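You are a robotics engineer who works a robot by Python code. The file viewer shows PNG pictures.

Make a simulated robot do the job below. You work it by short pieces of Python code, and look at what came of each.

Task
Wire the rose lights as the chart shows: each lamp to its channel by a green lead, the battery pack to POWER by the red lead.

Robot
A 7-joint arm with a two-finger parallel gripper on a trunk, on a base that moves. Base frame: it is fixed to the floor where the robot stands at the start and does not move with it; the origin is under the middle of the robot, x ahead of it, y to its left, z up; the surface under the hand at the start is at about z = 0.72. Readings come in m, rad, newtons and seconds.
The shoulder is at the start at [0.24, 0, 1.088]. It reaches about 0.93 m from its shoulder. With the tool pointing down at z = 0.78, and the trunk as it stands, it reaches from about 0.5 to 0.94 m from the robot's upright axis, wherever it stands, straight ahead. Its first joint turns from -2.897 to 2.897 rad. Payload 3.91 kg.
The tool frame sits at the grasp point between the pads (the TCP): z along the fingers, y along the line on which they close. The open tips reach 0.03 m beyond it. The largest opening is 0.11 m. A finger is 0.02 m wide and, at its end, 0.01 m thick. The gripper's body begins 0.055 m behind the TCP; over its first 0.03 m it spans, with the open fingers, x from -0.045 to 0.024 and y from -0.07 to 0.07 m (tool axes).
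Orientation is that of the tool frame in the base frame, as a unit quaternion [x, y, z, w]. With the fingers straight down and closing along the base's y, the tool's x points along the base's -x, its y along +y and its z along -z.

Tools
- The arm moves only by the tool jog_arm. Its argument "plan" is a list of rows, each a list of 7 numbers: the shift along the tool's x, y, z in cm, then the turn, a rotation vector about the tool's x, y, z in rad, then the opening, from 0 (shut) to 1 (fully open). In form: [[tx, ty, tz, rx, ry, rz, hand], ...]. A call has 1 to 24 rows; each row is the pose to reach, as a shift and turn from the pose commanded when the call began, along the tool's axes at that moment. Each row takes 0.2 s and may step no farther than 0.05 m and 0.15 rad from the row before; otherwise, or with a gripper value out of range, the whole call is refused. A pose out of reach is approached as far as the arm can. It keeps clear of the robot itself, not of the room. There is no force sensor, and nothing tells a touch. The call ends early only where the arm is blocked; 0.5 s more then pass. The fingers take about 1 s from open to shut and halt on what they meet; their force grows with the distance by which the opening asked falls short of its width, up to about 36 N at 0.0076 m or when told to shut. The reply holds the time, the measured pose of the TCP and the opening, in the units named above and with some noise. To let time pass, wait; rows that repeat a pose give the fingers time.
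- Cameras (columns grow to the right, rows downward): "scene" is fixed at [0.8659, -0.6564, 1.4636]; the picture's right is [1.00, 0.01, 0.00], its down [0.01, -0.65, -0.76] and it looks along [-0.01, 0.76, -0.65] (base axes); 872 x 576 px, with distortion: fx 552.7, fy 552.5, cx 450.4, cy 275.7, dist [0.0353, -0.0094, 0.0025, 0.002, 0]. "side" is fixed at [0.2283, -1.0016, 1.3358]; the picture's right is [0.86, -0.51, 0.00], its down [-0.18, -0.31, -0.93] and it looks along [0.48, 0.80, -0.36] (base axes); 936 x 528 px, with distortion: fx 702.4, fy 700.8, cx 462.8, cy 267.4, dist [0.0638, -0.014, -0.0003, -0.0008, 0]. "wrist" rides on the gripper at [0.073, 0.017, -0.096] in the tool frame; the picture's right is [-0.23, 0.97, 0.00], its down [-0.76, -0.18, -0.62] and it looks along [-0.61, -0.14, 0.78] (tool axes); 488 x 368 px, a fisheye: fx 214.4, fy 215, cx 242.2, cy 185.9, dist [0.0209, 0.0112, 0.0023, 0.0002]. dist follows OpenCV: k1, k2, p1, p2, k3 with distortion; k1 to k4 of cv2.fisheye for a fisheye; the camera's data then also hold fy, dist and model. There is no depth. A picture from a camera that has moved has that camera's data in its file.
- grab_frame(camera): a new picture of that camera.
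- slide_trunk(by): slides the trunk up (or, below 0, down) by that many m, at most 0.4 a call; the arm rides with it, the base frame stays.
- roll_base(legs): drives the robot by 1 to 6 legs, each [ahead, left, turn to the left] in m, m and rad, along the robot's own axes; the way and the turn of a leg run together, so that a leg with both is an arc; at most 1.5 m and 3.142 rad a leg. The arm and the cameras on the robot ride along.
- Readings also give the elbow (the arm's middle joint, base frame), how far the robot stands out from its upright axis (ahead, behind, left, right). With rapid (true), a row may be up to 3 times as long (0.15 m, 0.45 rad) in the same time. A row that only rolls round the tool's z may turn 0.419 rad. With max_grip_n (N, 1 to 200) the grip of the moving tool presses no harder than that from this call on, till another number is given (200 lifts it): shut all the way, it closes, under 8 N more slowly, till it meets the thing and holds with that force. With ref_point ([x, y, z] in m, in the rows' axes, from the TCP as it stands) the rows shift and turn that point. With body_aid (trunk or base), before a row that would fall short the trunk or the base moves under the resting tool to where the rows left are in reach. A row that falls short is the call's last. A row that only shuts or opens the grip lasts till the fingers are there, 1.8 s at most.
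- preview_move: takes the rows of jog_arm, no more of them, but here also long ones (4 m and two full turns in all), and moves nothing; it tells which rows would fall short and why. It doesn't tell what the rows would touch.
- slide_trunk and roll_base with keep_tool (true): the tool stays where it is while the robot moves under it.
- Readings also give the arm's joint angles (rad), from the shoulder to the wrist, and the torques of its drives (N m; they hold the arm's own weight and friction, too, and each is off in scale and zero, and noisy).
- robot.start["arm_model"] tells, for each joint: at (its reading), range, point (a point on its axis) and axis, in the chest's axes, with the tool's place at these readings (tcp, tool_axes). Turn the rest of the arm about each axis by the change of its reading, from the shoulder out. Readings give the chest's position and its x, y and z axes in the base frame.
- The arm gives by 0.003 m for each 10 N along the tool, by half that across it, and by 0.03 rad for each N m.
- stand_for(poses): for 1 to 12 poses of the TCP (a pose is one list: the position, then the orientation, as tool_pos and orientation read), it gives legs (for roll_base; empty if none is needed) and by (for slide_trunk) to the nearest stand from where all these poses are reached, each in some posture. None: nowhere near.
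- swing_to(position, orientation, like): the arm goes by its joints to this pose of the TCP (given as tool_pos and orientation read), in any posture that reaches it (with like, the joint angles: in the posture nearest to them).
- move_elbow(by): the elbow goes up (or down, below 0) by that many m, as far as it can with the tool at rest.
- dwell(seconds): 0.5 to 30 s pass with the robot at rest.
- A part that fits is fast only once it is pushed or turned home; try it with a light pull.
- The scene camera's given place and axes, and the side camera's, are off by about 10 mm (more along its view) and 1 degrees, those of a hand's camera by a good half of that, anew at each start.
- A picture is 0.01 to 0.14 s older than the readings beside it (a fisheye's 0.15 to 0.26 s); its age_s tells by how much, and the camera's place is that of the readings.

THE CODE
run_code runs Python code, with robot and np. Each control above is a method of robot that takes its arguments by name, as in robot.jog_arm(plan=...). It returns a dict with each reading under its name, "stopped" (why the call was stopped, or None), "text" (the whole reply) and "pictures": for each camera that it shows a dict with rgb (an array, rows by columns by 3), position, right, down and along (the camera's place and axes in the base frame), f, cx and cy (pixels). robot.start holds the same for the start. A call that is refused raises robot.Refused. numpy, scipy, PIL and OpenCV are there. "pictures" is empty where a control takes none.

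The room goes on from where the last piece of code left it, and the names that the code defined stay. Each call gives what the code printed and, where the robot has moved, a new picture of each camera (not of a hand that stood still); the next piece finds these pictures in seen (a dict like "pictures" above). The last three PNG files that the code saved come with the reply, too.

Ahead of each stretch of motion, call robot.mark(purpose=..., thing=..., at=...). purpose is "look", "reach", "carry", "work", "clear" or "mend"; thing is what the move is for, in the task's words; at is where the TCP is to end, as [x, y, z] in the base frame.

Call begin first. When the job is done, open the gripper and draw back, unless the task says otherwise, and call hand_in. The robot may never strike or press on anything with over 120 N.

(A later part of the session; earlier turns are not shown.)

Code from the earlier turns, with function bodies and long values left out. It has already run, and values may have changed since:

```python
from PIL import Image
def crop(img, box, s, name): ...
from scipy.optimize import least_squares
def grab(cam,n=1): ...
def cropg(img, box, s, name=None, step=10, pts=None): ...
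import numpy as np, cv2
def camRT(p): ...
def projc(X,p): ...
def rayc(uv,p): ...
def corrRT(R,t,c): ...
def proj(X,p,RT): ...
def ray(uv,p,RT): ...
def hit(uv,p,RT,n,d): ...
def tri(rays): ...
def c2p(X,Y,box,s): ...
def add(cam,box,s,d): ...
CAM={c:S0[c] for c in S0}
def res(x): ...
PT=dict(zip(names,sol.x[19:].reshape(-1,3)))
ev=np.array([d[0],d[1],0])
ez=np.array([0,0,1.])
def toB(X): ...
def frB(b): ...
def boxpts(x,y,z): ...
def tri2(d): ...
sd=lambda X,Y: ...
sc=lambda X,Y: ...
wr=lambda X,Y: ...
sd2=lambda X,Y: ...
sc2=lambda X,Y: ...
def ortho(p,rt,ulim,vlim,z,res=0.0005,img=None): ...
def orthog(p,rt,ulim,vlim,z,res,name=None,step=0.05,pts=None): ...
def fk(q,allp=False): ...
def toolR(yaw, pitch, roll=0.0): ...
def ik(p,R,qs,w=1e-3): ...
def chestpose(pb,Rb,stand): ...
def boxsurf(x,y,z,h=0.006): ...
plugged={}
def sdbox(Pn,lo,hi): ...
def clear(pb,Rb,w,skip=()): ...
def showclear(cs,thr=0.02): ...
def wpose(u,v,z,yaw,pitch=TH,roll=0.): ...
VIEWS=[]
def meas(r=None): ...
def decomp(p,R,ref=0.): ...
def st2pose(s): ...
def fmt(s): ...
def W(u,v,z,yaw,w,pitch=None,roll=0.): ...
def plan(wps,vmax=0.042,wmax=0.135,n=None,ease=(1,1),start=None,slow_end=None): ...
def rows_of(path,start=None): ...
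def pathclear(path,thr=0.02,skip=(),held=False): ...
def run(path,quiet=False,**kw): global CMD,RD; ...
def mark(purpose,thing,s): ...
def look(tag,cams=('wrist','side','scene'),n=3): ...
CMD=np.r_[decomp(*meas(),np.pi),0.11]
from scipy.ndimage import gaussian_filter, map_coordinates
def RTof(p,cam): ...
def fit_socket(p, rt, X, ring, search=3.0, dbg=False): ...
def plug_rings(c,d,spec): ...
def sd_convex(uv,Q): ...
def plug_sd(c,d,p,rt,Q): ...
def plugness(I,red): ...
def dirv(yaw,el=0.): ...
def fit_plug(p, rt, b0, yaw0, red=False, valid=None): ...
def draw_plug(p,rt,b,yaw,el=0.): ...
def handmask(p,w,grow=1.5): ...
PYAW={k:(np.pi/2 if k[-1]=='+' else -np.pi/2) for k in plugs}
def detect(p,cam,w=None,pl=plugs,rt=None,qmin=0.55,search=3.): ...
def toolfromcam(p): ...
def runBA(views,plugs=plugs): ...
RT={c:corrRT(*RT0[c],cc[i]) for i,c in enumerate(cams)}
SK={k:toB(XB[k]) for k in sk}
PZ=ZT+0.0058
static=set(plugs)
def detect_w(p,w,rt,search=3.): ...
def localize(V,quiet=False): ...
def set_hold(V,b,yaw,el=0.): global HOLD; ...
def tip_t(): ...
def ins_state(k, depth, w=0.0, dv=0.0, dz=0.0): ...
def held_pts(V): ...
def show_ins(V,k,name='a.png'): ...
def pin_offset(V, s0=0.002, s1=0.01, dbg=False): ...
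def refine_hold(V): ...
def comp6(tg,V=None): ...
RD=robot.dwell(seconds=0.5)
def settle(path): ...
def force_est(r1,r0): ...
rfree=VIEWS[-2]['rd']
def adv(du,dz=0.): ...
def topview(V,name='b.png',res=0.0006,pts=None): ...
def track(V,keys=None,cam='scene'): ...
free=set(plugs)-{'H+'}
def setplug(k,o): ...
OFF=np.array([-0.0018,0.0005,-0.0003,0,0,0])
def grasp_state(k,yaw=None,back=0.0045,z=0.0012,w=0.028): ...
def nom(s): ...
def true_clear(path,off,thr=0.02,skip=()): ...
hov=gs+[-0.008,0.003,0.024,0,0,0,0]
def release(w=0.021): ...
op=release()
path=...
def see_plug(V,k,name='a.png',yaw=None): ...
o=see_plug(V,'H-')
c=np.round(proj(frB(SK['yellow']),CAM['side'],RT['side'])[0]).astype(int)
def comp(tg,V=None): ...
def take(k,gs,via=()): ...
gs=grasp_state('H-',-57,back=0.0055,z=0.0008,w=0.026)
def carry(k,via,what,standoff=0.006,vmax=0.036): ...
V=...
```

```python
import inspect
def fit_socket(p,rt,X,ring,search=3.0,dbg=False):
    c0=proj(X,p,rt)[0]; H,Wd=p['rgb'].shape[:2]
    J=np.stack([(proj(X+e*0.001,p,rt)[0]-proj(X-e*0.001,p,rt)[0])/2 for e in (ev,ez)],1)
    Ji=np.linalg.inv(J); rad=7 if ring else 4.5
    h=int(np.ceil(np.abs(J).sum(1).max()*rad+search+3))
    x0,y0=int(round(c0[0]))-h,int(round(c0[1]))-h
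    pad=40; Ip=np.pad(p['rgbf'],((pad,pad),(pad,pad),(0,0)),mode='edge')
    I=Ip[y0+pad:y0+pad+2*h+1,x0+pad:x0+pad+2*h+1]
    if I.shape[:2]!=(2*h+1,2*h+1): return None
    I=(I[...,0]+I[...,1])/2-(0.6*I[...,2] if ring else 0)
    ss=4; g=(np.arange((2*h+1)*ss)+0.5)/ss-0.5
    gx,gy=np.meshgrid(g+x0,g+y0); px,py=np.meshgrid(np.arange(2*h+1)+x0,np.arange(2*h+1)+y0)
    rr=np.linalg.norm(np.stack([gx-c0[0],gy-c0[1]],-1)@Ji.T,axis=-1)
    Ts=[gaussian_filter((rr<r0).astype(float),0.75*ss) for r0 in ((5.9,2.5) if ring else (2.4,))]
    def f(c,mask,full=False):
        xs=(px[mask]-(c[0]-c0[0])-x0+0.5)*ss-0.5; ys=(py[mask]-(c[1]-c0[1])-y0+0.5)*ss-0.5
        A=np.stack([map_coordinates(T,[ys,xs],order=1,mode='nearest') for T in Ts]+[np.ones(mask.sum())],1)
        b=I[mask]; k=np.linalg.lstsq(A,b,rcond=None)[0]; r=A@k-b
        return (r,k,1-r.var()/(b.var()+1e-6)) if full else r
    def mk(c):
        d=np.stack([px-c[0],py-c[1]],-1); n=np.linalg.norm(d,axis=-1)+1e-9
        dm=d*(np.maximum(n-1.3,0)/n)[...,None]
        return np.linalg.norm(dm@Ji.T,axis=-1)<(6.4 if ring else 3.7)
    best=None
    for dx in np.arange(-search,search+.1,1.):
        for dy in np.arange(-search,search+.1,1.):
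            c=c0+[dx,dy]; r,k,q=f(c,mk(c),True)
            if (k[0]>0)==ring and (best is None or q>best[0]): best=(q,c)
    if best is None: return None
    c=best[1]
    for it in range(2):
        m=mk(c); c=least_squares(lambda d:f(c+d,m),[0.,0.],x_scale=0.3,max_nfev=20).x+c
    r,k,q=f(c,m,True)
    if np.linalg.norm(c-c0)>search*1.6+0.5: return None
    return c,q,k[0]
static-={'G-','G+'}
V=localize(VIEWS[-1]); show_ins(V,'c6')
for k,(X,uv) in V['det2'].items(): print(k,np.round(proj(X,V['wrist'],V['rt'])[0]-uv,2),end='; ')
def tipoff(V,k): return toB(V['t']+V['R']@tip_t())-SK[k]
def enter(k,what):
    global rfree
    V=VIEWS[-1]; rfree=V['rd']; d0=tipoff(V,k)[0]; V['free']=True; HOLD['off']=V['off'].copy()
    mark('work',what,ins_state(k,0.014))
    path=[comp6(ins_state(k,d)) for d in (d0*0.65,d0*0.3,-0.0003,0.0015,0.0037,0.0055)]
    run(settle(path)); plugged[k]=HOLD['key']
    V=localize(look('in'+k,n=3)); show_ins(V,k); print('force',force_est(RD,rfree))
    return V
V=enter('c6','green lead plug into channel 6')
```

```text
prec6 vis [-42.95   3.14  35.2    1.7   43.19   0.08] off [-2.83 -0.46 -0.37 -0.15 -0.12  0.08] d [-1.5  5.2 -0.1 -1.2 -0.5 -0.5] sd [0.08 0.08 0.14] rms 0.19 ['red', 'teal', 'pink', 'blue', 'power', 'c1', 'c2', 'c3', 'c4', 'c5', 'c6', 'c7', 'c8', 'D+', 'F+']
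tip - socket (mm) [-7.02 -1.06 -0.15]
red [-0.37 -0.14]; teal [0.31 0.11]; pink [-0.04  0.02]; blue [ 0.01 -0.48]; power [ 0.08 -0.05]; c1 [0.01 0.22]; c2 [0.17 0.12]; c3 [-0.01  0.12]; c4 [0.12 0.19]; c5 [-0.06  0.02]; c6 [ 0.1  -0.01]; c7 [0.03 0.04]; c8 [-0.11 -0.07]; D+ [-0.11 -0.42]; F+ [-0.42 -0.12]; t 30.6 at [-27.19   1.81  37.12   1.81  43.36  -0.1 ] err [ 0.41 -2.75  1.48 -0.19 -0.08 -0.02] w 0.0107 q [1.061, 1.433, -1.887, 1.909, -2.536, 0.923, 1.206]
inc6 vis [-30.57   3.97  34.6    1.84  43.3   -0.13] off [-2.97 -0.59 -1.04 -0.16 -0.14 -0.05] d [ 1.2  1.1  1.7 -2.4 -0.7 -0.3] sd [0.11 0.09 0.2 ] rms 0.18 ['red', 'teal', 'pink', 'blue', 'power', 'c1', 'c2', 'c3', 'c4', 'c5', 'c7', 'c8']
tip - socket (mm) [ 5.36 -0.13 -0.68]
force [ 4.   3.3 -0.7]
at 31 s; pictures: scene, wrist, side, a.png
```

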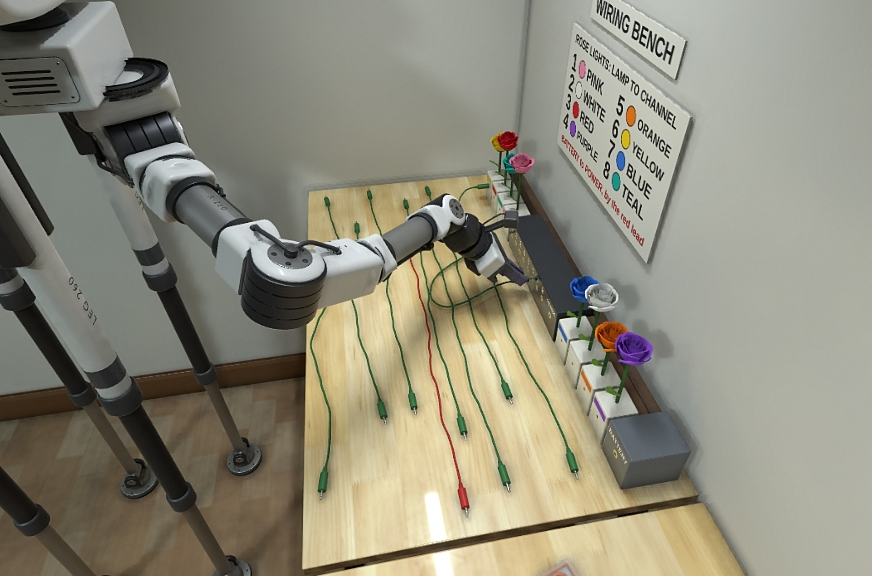

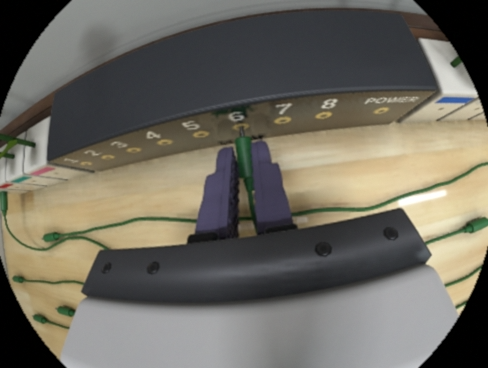

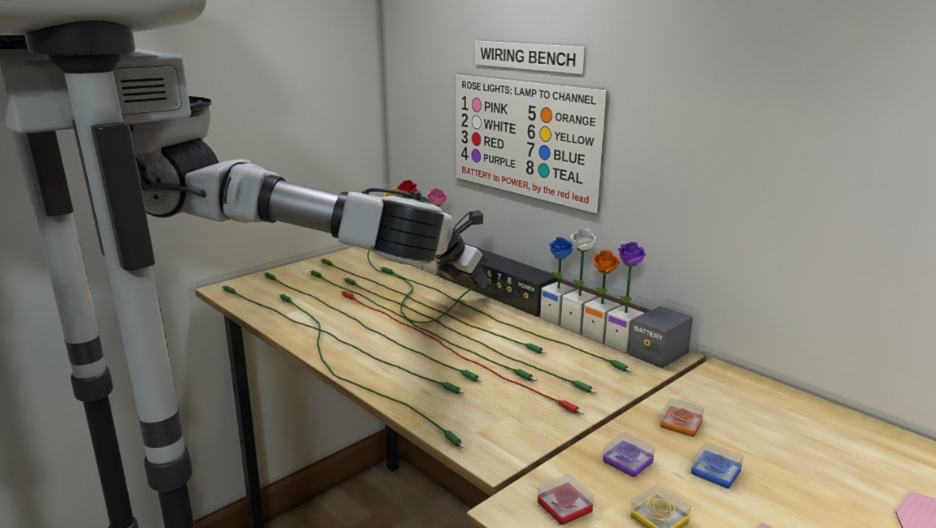

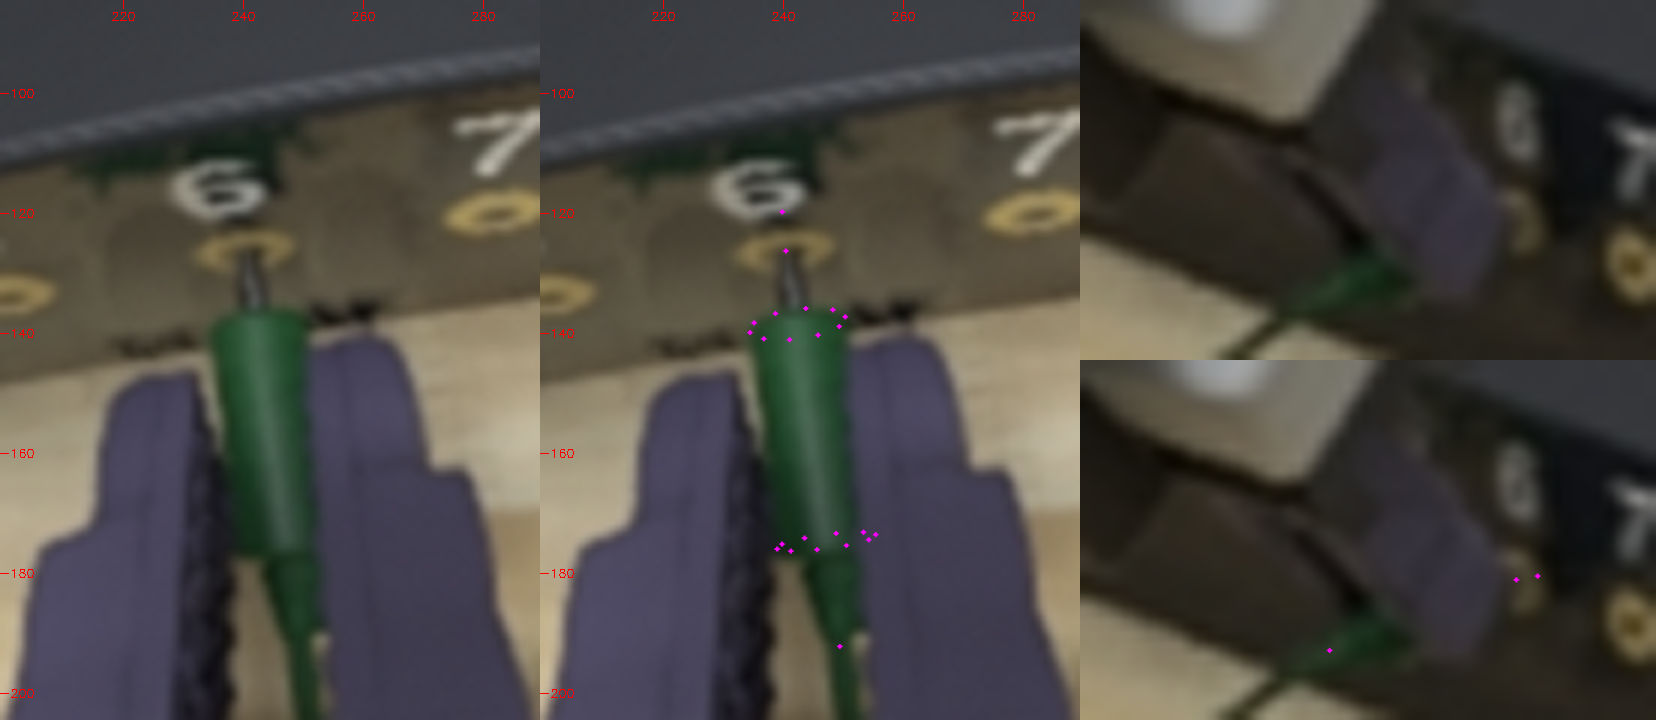

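```python
def ins_cmd(k,depth,over=0.):
    s=ins_state(k,depth); s[:6]-=HOLD['off']; s[0]+=over; s[2]-=0.33*over; return s
path=[ins_cmd('c6',0.008),ins_cmd('c6',0.0115),ins_cmd('c6',0.0142),ins_cmd('c6',0.0142,0.0025),ins_cmd('c6',0.0142,0.004),ins_cmd('c6',0.0142,0.0045)]
run(path); print('force',force_est(RD,rfree))
V=localize(look('homec6',n=3)); show_ins(V,'c6')
```

```text
t 32.0 at [-19.81   3.93  36.44   1.96  43.     0.01] err [-5.41 -0.63  2.28 -0.04 -0.43  0.09] w 0.0107 q [1.044, 1.433, -1.88, 1.876, -2.513, 0.911, 1.189]
force [15.4  3.  -4.3]
homec6 vis [-21.65   4.06  34.72   1.93  43.05  -0.18] off [-7.25 -0.5   0.57 -0.06 -0.38 -0.1 ] d [-3.5 -0.2  1.8 -0.3 -1.  -0.6] sd [0.11 0.1  0.17] rms 0.21 ['teal', 'pink', 'blue', 'power', 'c1', 'c2', 'c3', 'c4', 'c5', 'c7', 'c8']
tip - socket (mm) [14.3   0.03 -0.7 ]
at 32 s; pictures: scene, wrist, side, a.png
```

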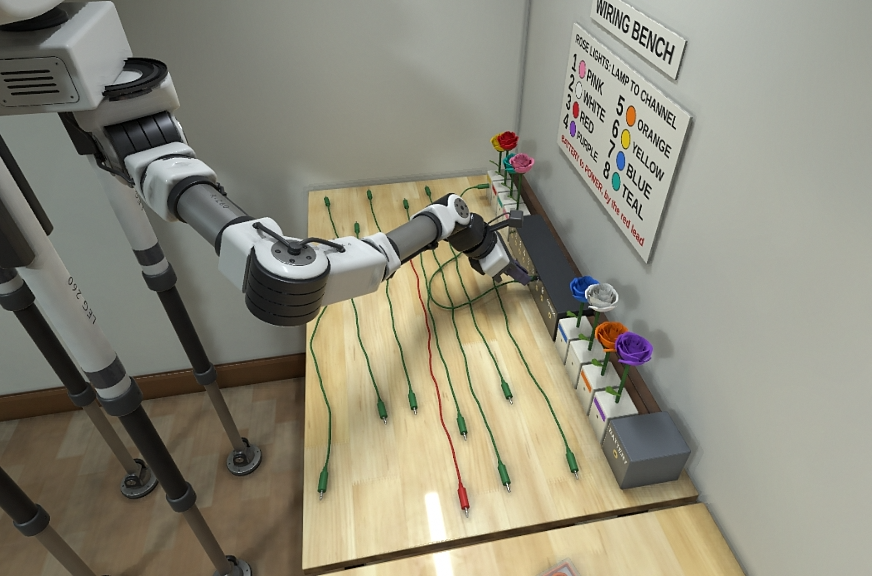

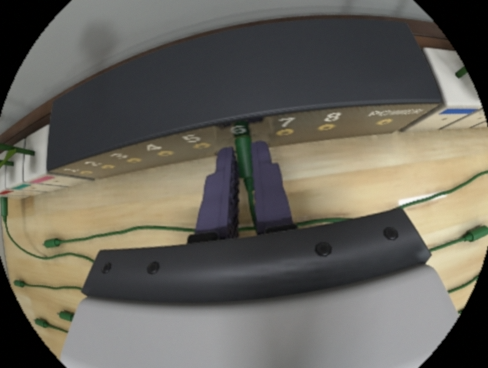

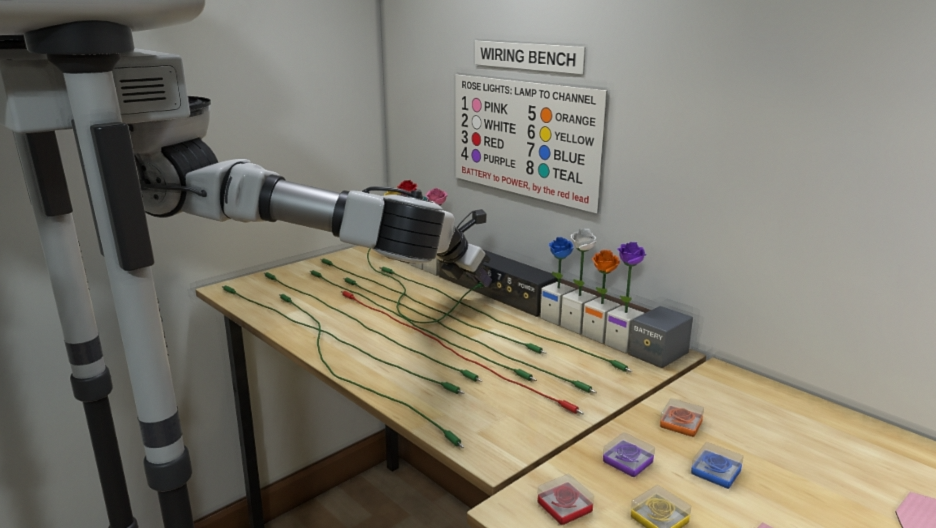

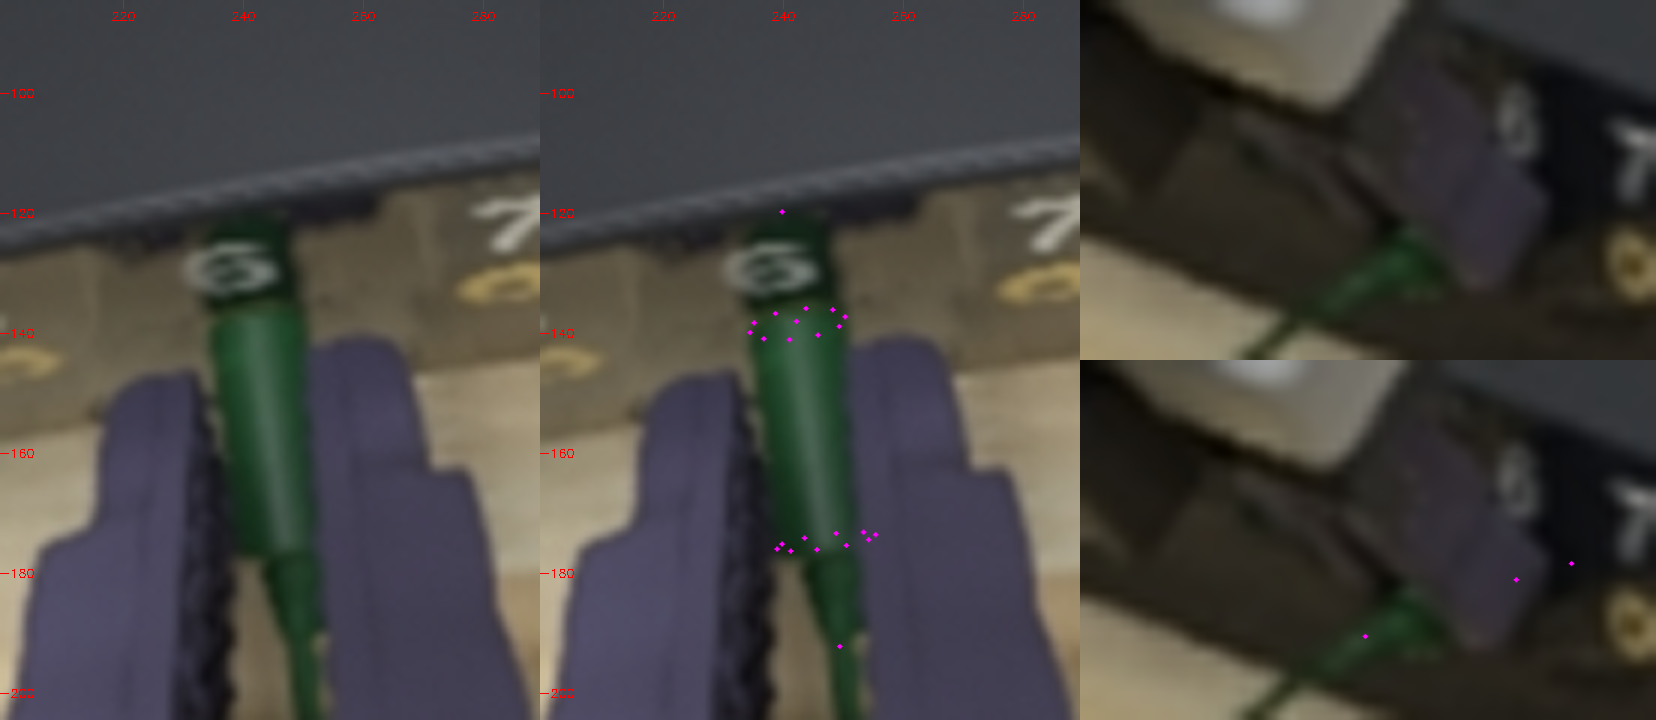

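```python
run([ins_cmd('c6',0.0142,0.001),ins_cmd('c6',0.0142,-0.0016),ins_cmd('c6',0.0142,-0.0023),ins_cmd('c6',0.0142,-0.0024)]); print('force',force_est(RD,rfree))
V=localize(look('pullc6',n=3)); show_ins(V,'c6'); topview(V); o=track(V)
```

```text
t 32.9 at [-19.64   3.93  36.44   1.61  43.44  -0.28] err [ 1.66 -0.63  0.01 -0.38  0.01 -0.2 ] w 0.0107 q [1.042, 1.45, -1.885, 1.887, -2.519, 0.913, 1.208]
force [0.2 1.8 2.2]
pullc6 vis [-21.66   4.06  34.6    1.76  43.34  -0.35] off [-0.36 -0.5  -1.84 -0.24 -0.1  -0.27] d [-3.   0.4 -0.2 -1.6  0.2 -1. ] sd [0.11 0.1  0.17] rms 0.13 ['pink', 'blue', 'power', 'c1', 'c2', 'c3', 'c4', 'c5', 'c7', 'c8']
tip - socket (mm) [14.26 -0.07 -0.65]
E+ moved [ 3.2 42.3] yaw 81.4 rms 0.203
G+ moved [1.8 0.5] yaw 99.9 rms 0.187
G- moved [0.3 4.9] yaw -94.4 rms 0.076
R+ moved [0.1 0.6] yaw 88.6 rms 0.127
at 33 s; pictures: scene, wrist, side, a.png, b.png
```

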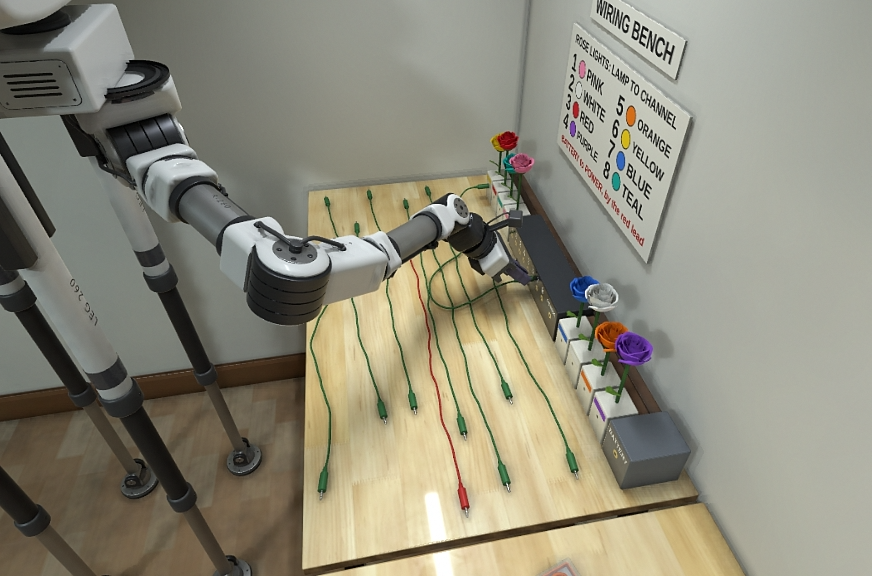

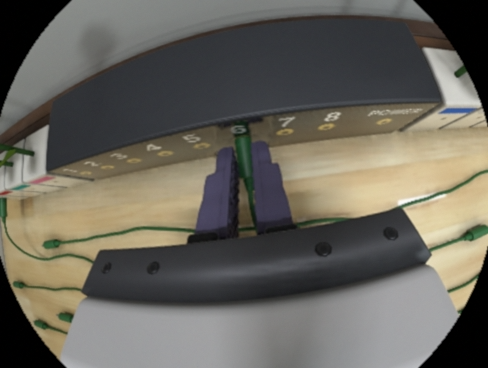

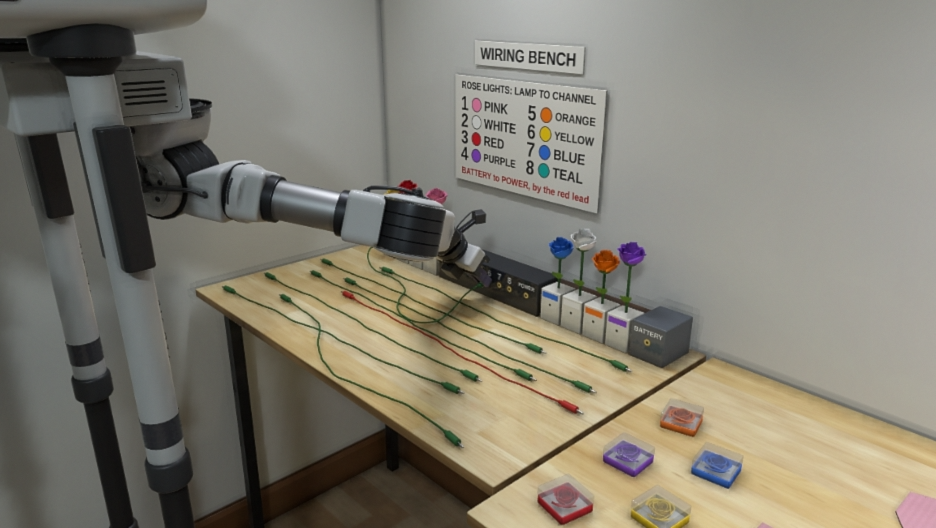

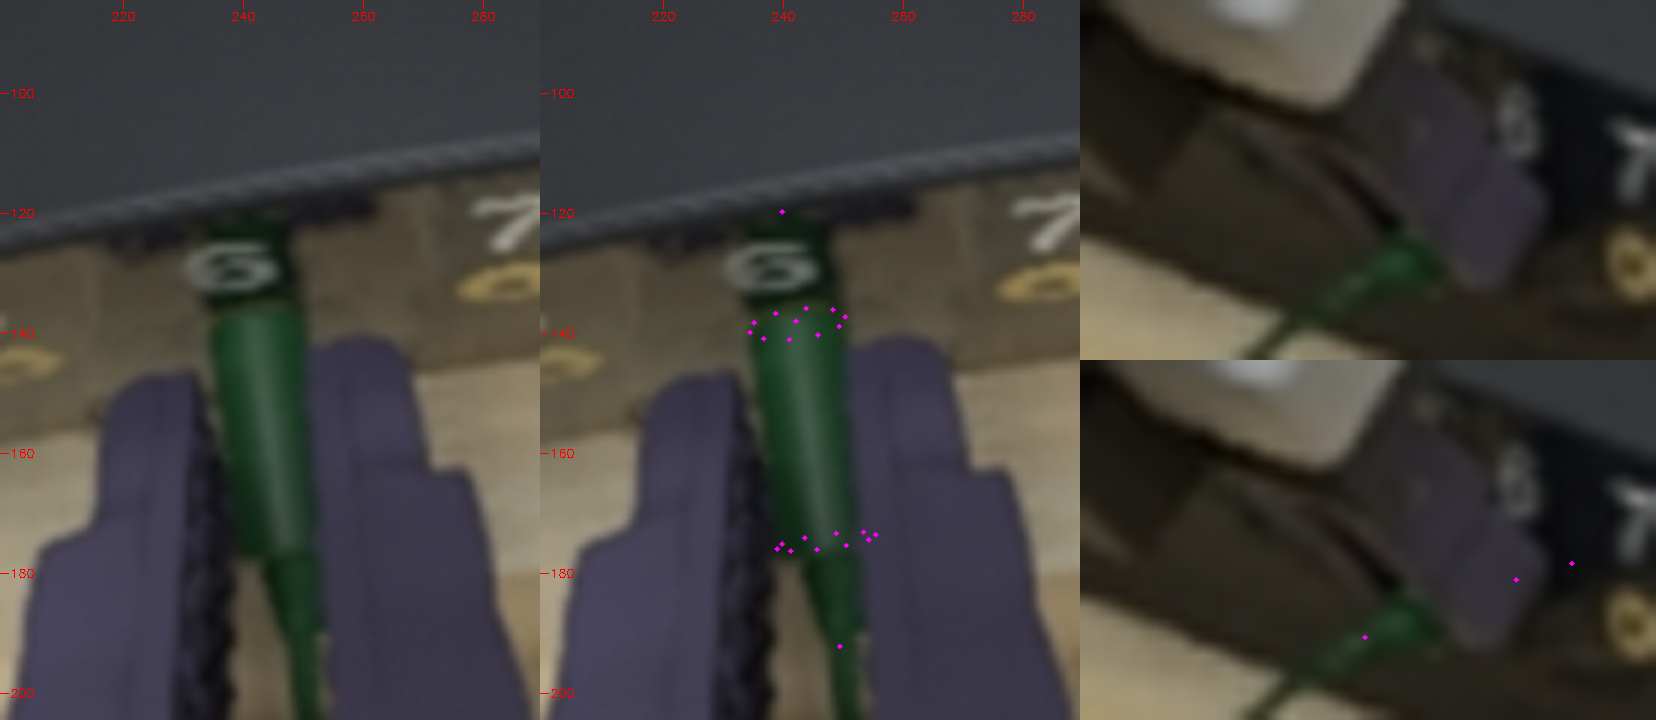

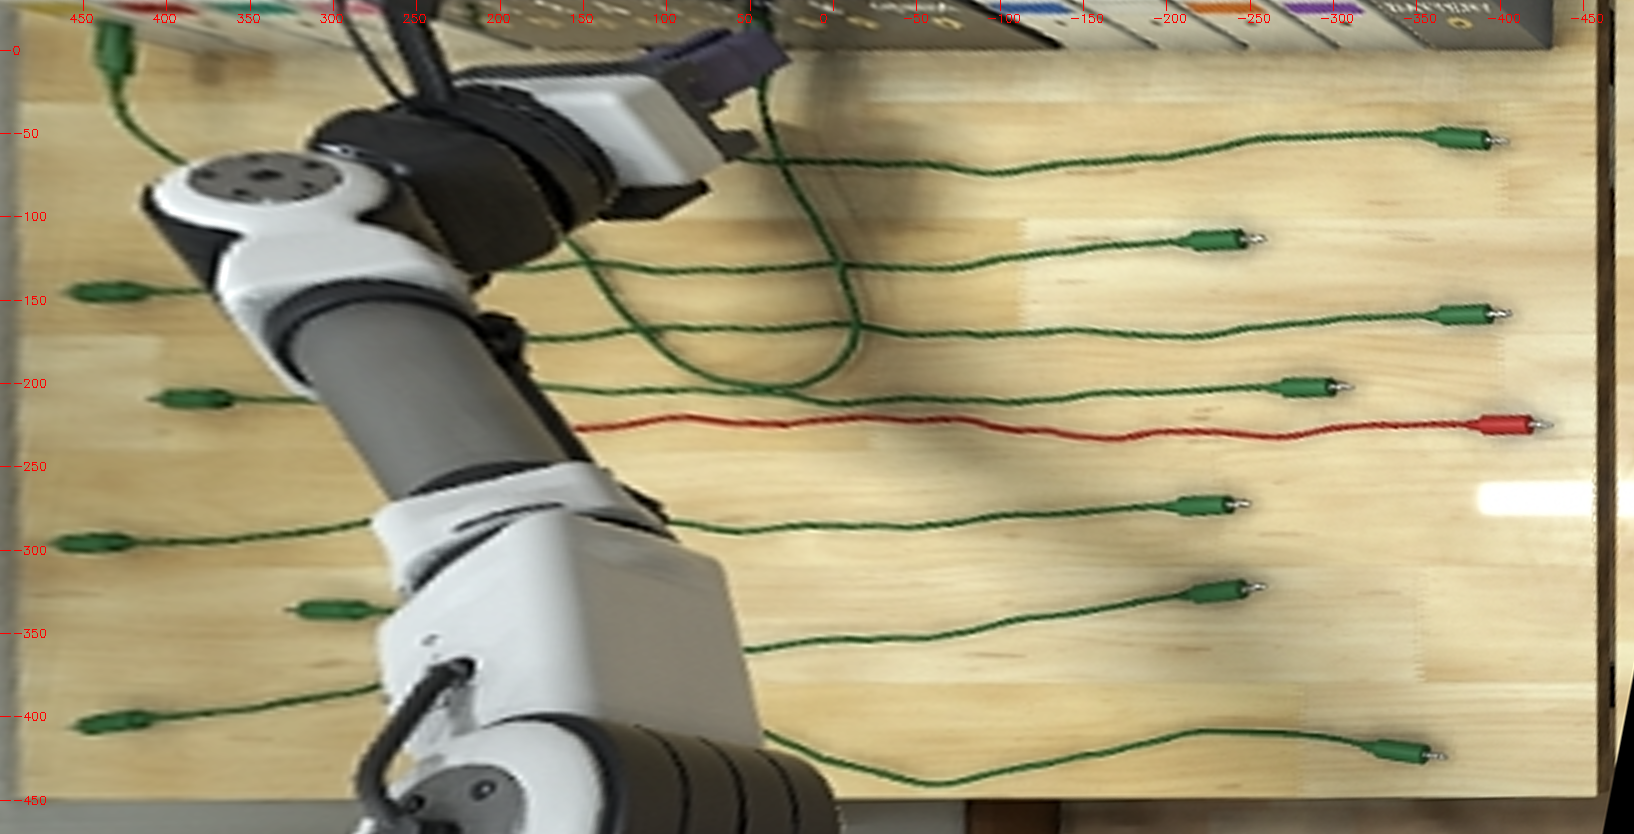

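```python
V=VIEWS[-1]
o1=fit_plug(V['side'],RT['side'],np.r_[toB(PT['G+'])[:2],PZ],PYAW['G+']); print(o1)
o2=fit_plug(V['wrist'],V['rt'],np.r_[toB(PT['G+'])[:2],PZ],PYAW['G+']); print(o2)
a=orthog(V['side'],RT['side'],(-0.22,0.0),(0.05,0.46),0.003,0.0004,None); b=orthog(V['wrist'],V['rt'],(-0.22,0.0),(0.05,0.46),0.003,0.0004,None)
Image.fromarray(np.vstack([a,b])).save('a.png')
setplug('G-',o['G-']); setplug('G+',o1)
for y in (95,90,85,80,75,70): print(y,showclear([clear(*st2pose(grasp_state('G+',y)+[0,0,z,0,0,0,0]),0.028) for z in (0,0.02,0.04)]))
for y in (-90,-85,-80,-75,-70): print(y,showclear([clear(*st2pose(grasp_state('G-',y)+[0,0,z,0,0,0,0]),0.028) for z in (0,0.02,0.04)]))
```

```text
(array([-0.0718,  0.2819,  0.0061]), np.float64(1.6634477842296869), 0.11109112171137595, np.float64(-0.32449705949126434))
(array([-0.0715,  0.2816,  0.0061]), np.float64(1.659256290931068), 0.07105460046445976, np.float64(-0.34623438101817205))
95 {'body-row': np.float64(6.1), 'body-rose': np.float64(5.2), 'fing-table': np.float64(1.5)}
90 {'body-row': np.float64(13.8), 'body-rose': np.float64(12.6), 'fing-table': np.float64(1.5)}
85 {'body-row': np.float64(18.4), 'body-rose': np.float64(18.2), 'fing-table': np.float64(1.5)}
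80 {'fing-table': np.float64(1.5)}
75 {'fing-table': np.float64(1.5)}
70 {'fing-table': np.float64(1.5)}
-90 {'body-row': np.float64(-4.0), 'body-rose': np.float64(-9.9), 'fing-table': np.float64(1.5)}
-85 {'body-row': np.float64(0.8), 'body-rose': np.float64(-1.5), 'fing-table': np.float64(1.5)}
-80 {'body-row': np.float64(5.8), 'body-rose': np.float64(2.3), 'fing-table': np.float64(1.5)}
-75 {'body-row': np.float64(10.8), 'body-rose': np.float64(6.6), 'fing-table': np.float64(1.5)}
-70 {'body-row': np.float64(15.9), 'body-rose': np.float64(11.2), 'fing-table': np.float64(1.5)}
at 33 s; pictures: a.png
```

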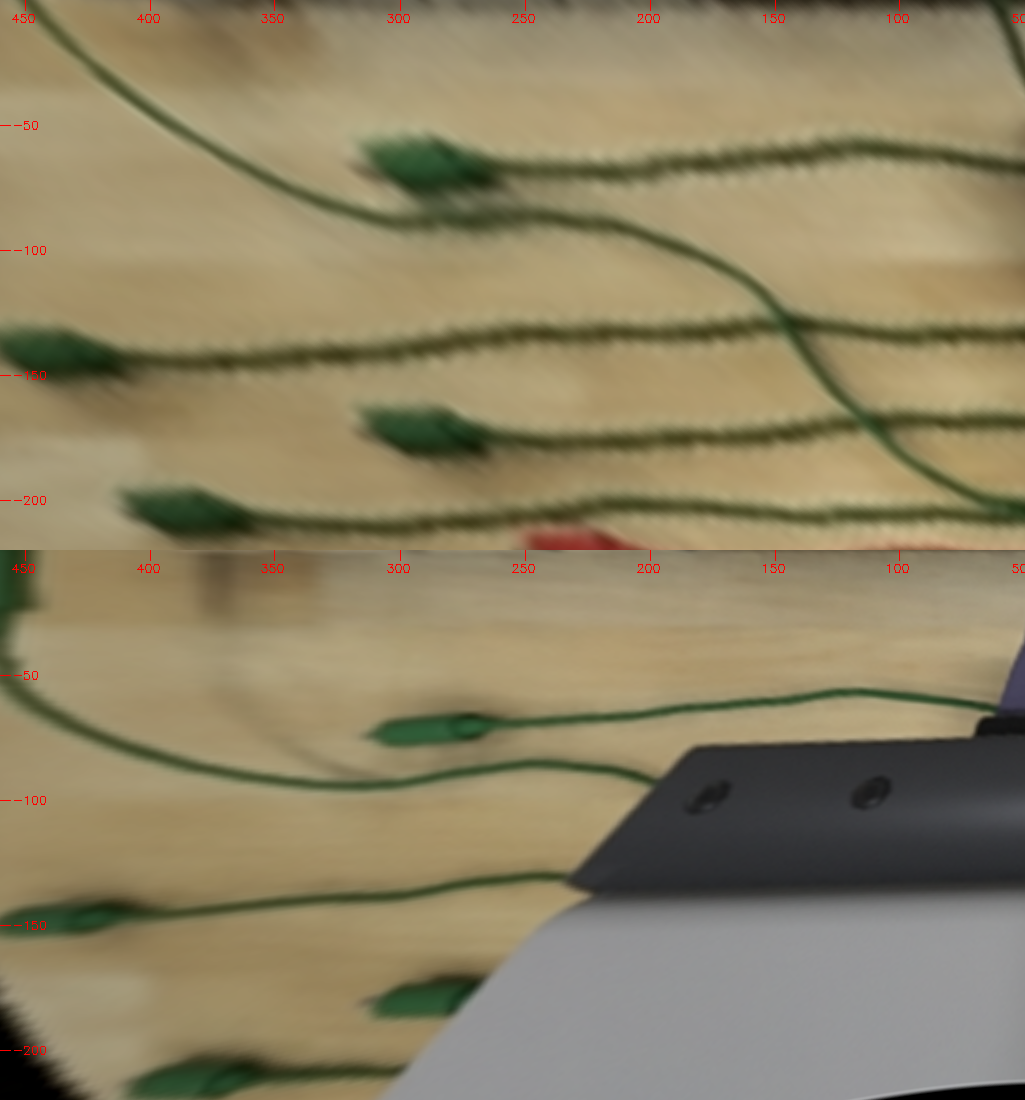

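```python
def goto_hover(k,gs,via,what,hover=(0,0,0.022),skip=(),w=0.021):
    op=release(w)
    hov=gs.copy(); hov[:3]+=hover
    path=settle(plan([op+[-0.020,0,0.028,0,0,0,0]]+list(via)+[nom(hov)],vmax=0.045))
    print(len(path),true_clear(path[2:],OFF,0.015,skip=skip))
    mark('reach',what,gs); run(path)
    V=localize(look('hover'+k,n=3)) if static.discard(k) is None else None
    o=see_plug(V,k); setplug(k,o); topview(V)
    return V
static-={'G+','G-'}
gs=grasp_state('G+',90,back=0.0045,w=0.019)+[0.002,0,0,0,0,0,0]
V=goto_hover('G+',gs,[W(-0.075,0.08,0.09,28,0.02),W(-0.08,0.23,0.065,78,0.019)],'second green lead, left plug',hover=(-0.002,0,0.022),skip=('c6',))
```

```text
17 {'body-row': 14.0, 'body-rose': 12.8, 'fing-row': 7.8}
t 37.4 at [-71.04 275.84  23.6   90.02  42.85   0.02] err [-1.05 -1.07 -0.2   0.02 -0.15  0.02] w 0.0197 q [0.593, 1.389, -1.794, 1.447, -1.098, 0.805, -0.993]
hoverG+ vis [-71.75 275.83  22.32  89.93  43.09   0.09] off [-1.76 -1.07 -1.48 -0.07  0.09  0.09] d [ 1.2 -0.9 -0.4 -0.9 -0.8 -0.6] sd [0.13 0.11 0.21] rms 0.27 ['red', 'teal', 'A+', 'E+', 'D+', 'B+', 'F+', 'C+']
G+ [-71.59 282.9    6.1 ] yaw 95.41 rms 0.072 grow 0.35 shift [0.2 1.  0. ]
at 37 s; pictures: scene, wrist, side, a.png, b.png
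```

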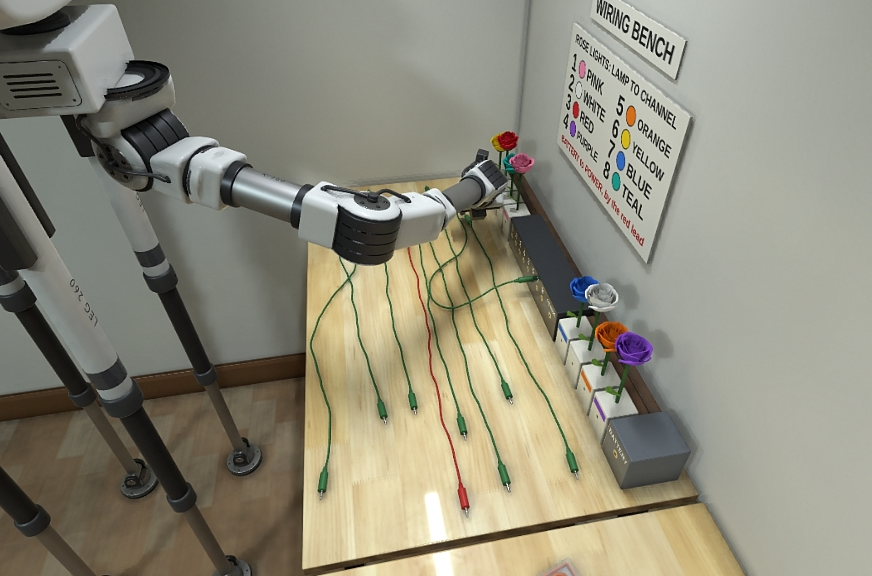

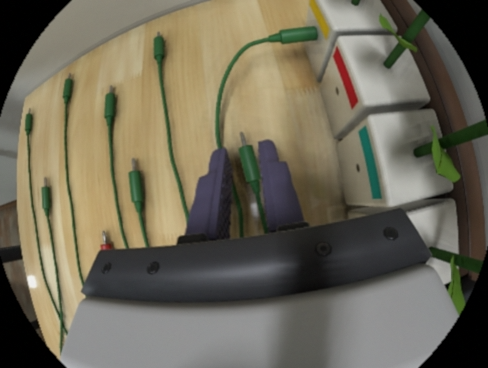

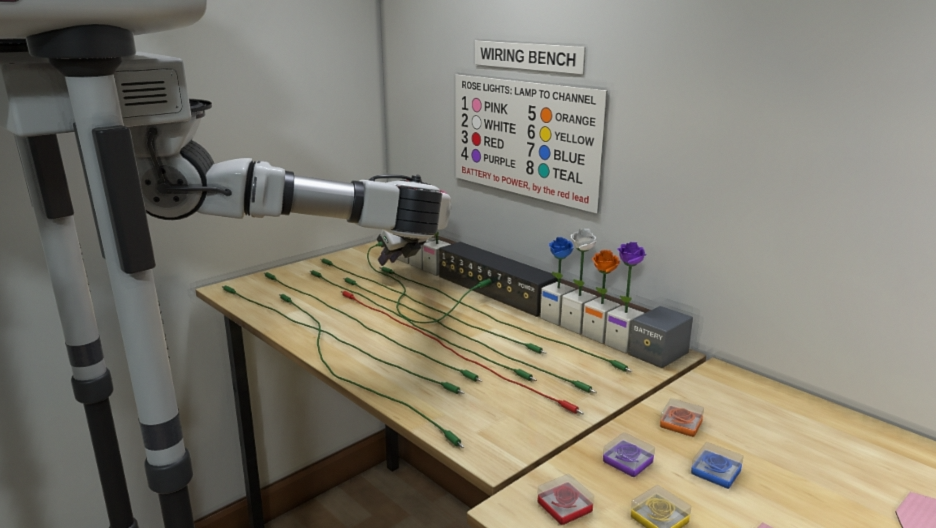

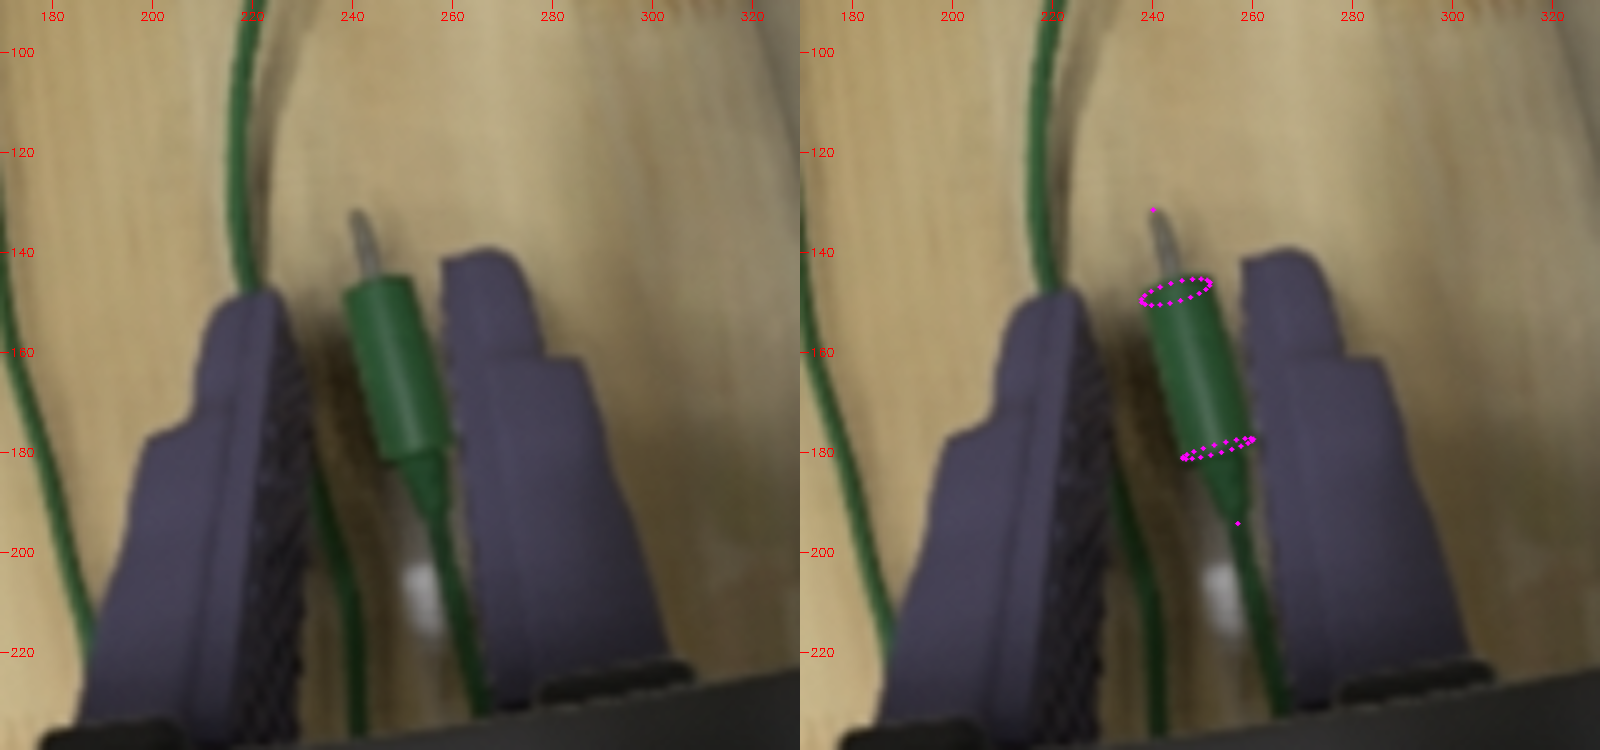

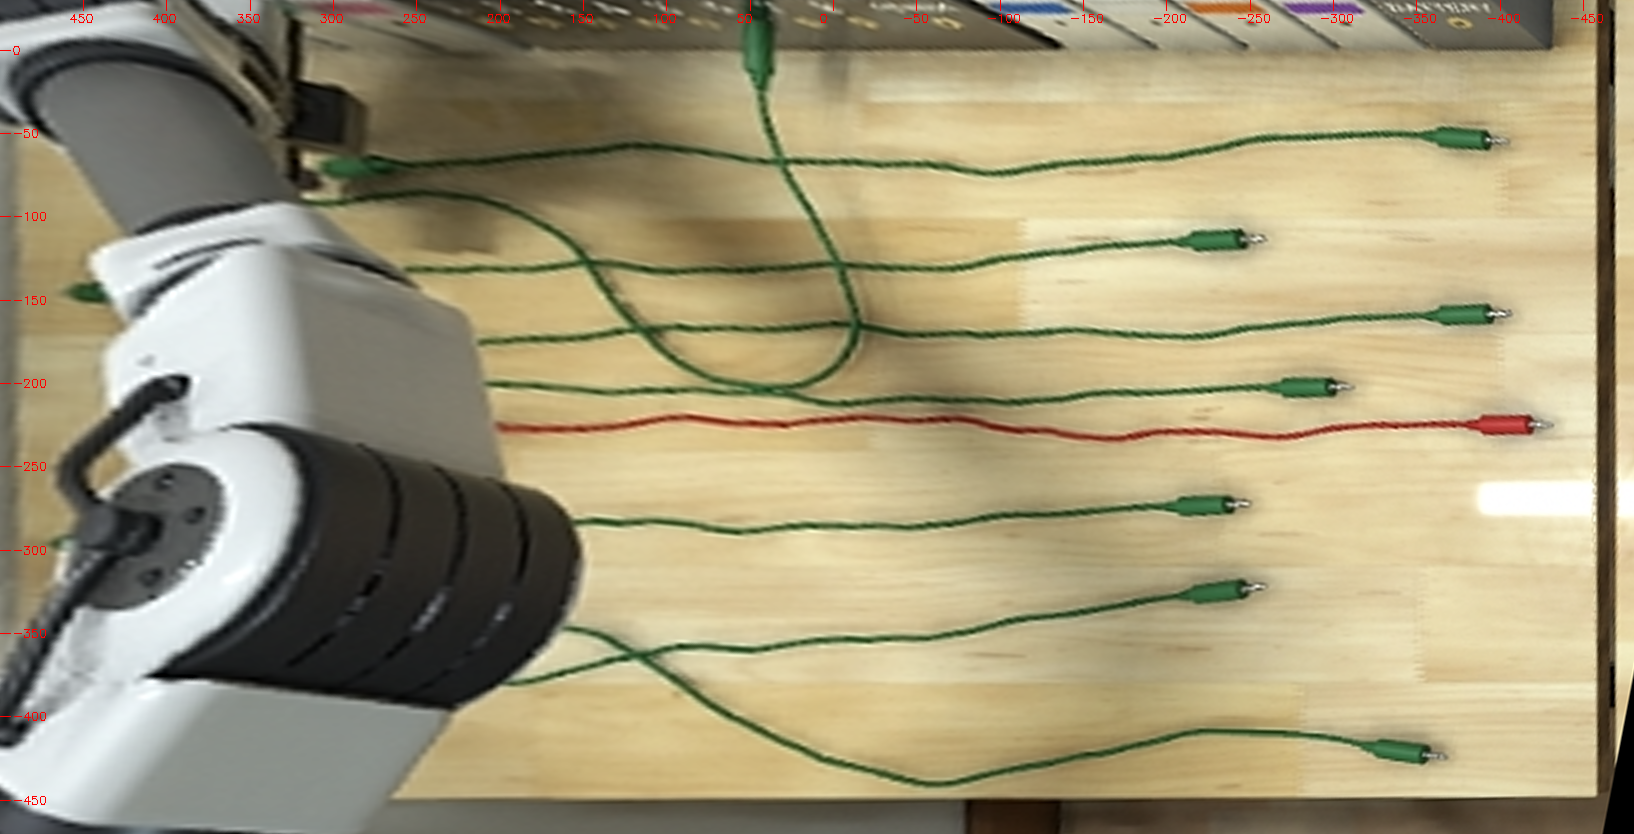

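```python
gs=grasp_state('G+',91.5,back=0.005,z=0.0008,w=0.019)+[0.0031,0,0,0,0,0,0]
print(showclear([clear(*st2pose(gs+[0,0,z,0,0,0,0]),0.021) for z in (0,0.01,0.02)]))
V=take('G+',gs,via=[gs+[0,0,0.011,0,0,0,0]])
```

```text
{'body-row': np.float64(8.1), 'body-rose': np.float64(7.2), 'fing-table': np.float64(1.1)}
t 39.4 at [-68.31 279.06   3.18  91.44  43.2    0.03] err [-1.71  0.08  0.61 -0.06  0.2   0.03] w 0.0102 q [0.571, 1.346, -1.794, 1.389, -1.093, 0.824, -1.059]
  drop D+ [ 0.8 -0.4]
heldG+ vis [-69.69 278.71   2.34  91.43  43.18   0.03] off [-3.09 -0.27 -0.24 -0.07  0.18  0.03] d [ 2.   0.9 -1.3  0.  -0.2 -1.6] sd [0.1  0.09 0.17] rms 0.21 ['red', 'teal', 'A+', 'E+', 'B+', 'F+', 'C+']
G+ [-69.93 283.29   6.1 ] yaw 90.91 rms 0.071 grow 0.01 shift [-0.1  0.6  0. ]
hold: centre from wedge [4.6  0.13 3.75] yaw -0.53 el -0.18
pin offset 0.6 0.075
at 39 s; pictures: scene, wrist, side, a.png
```

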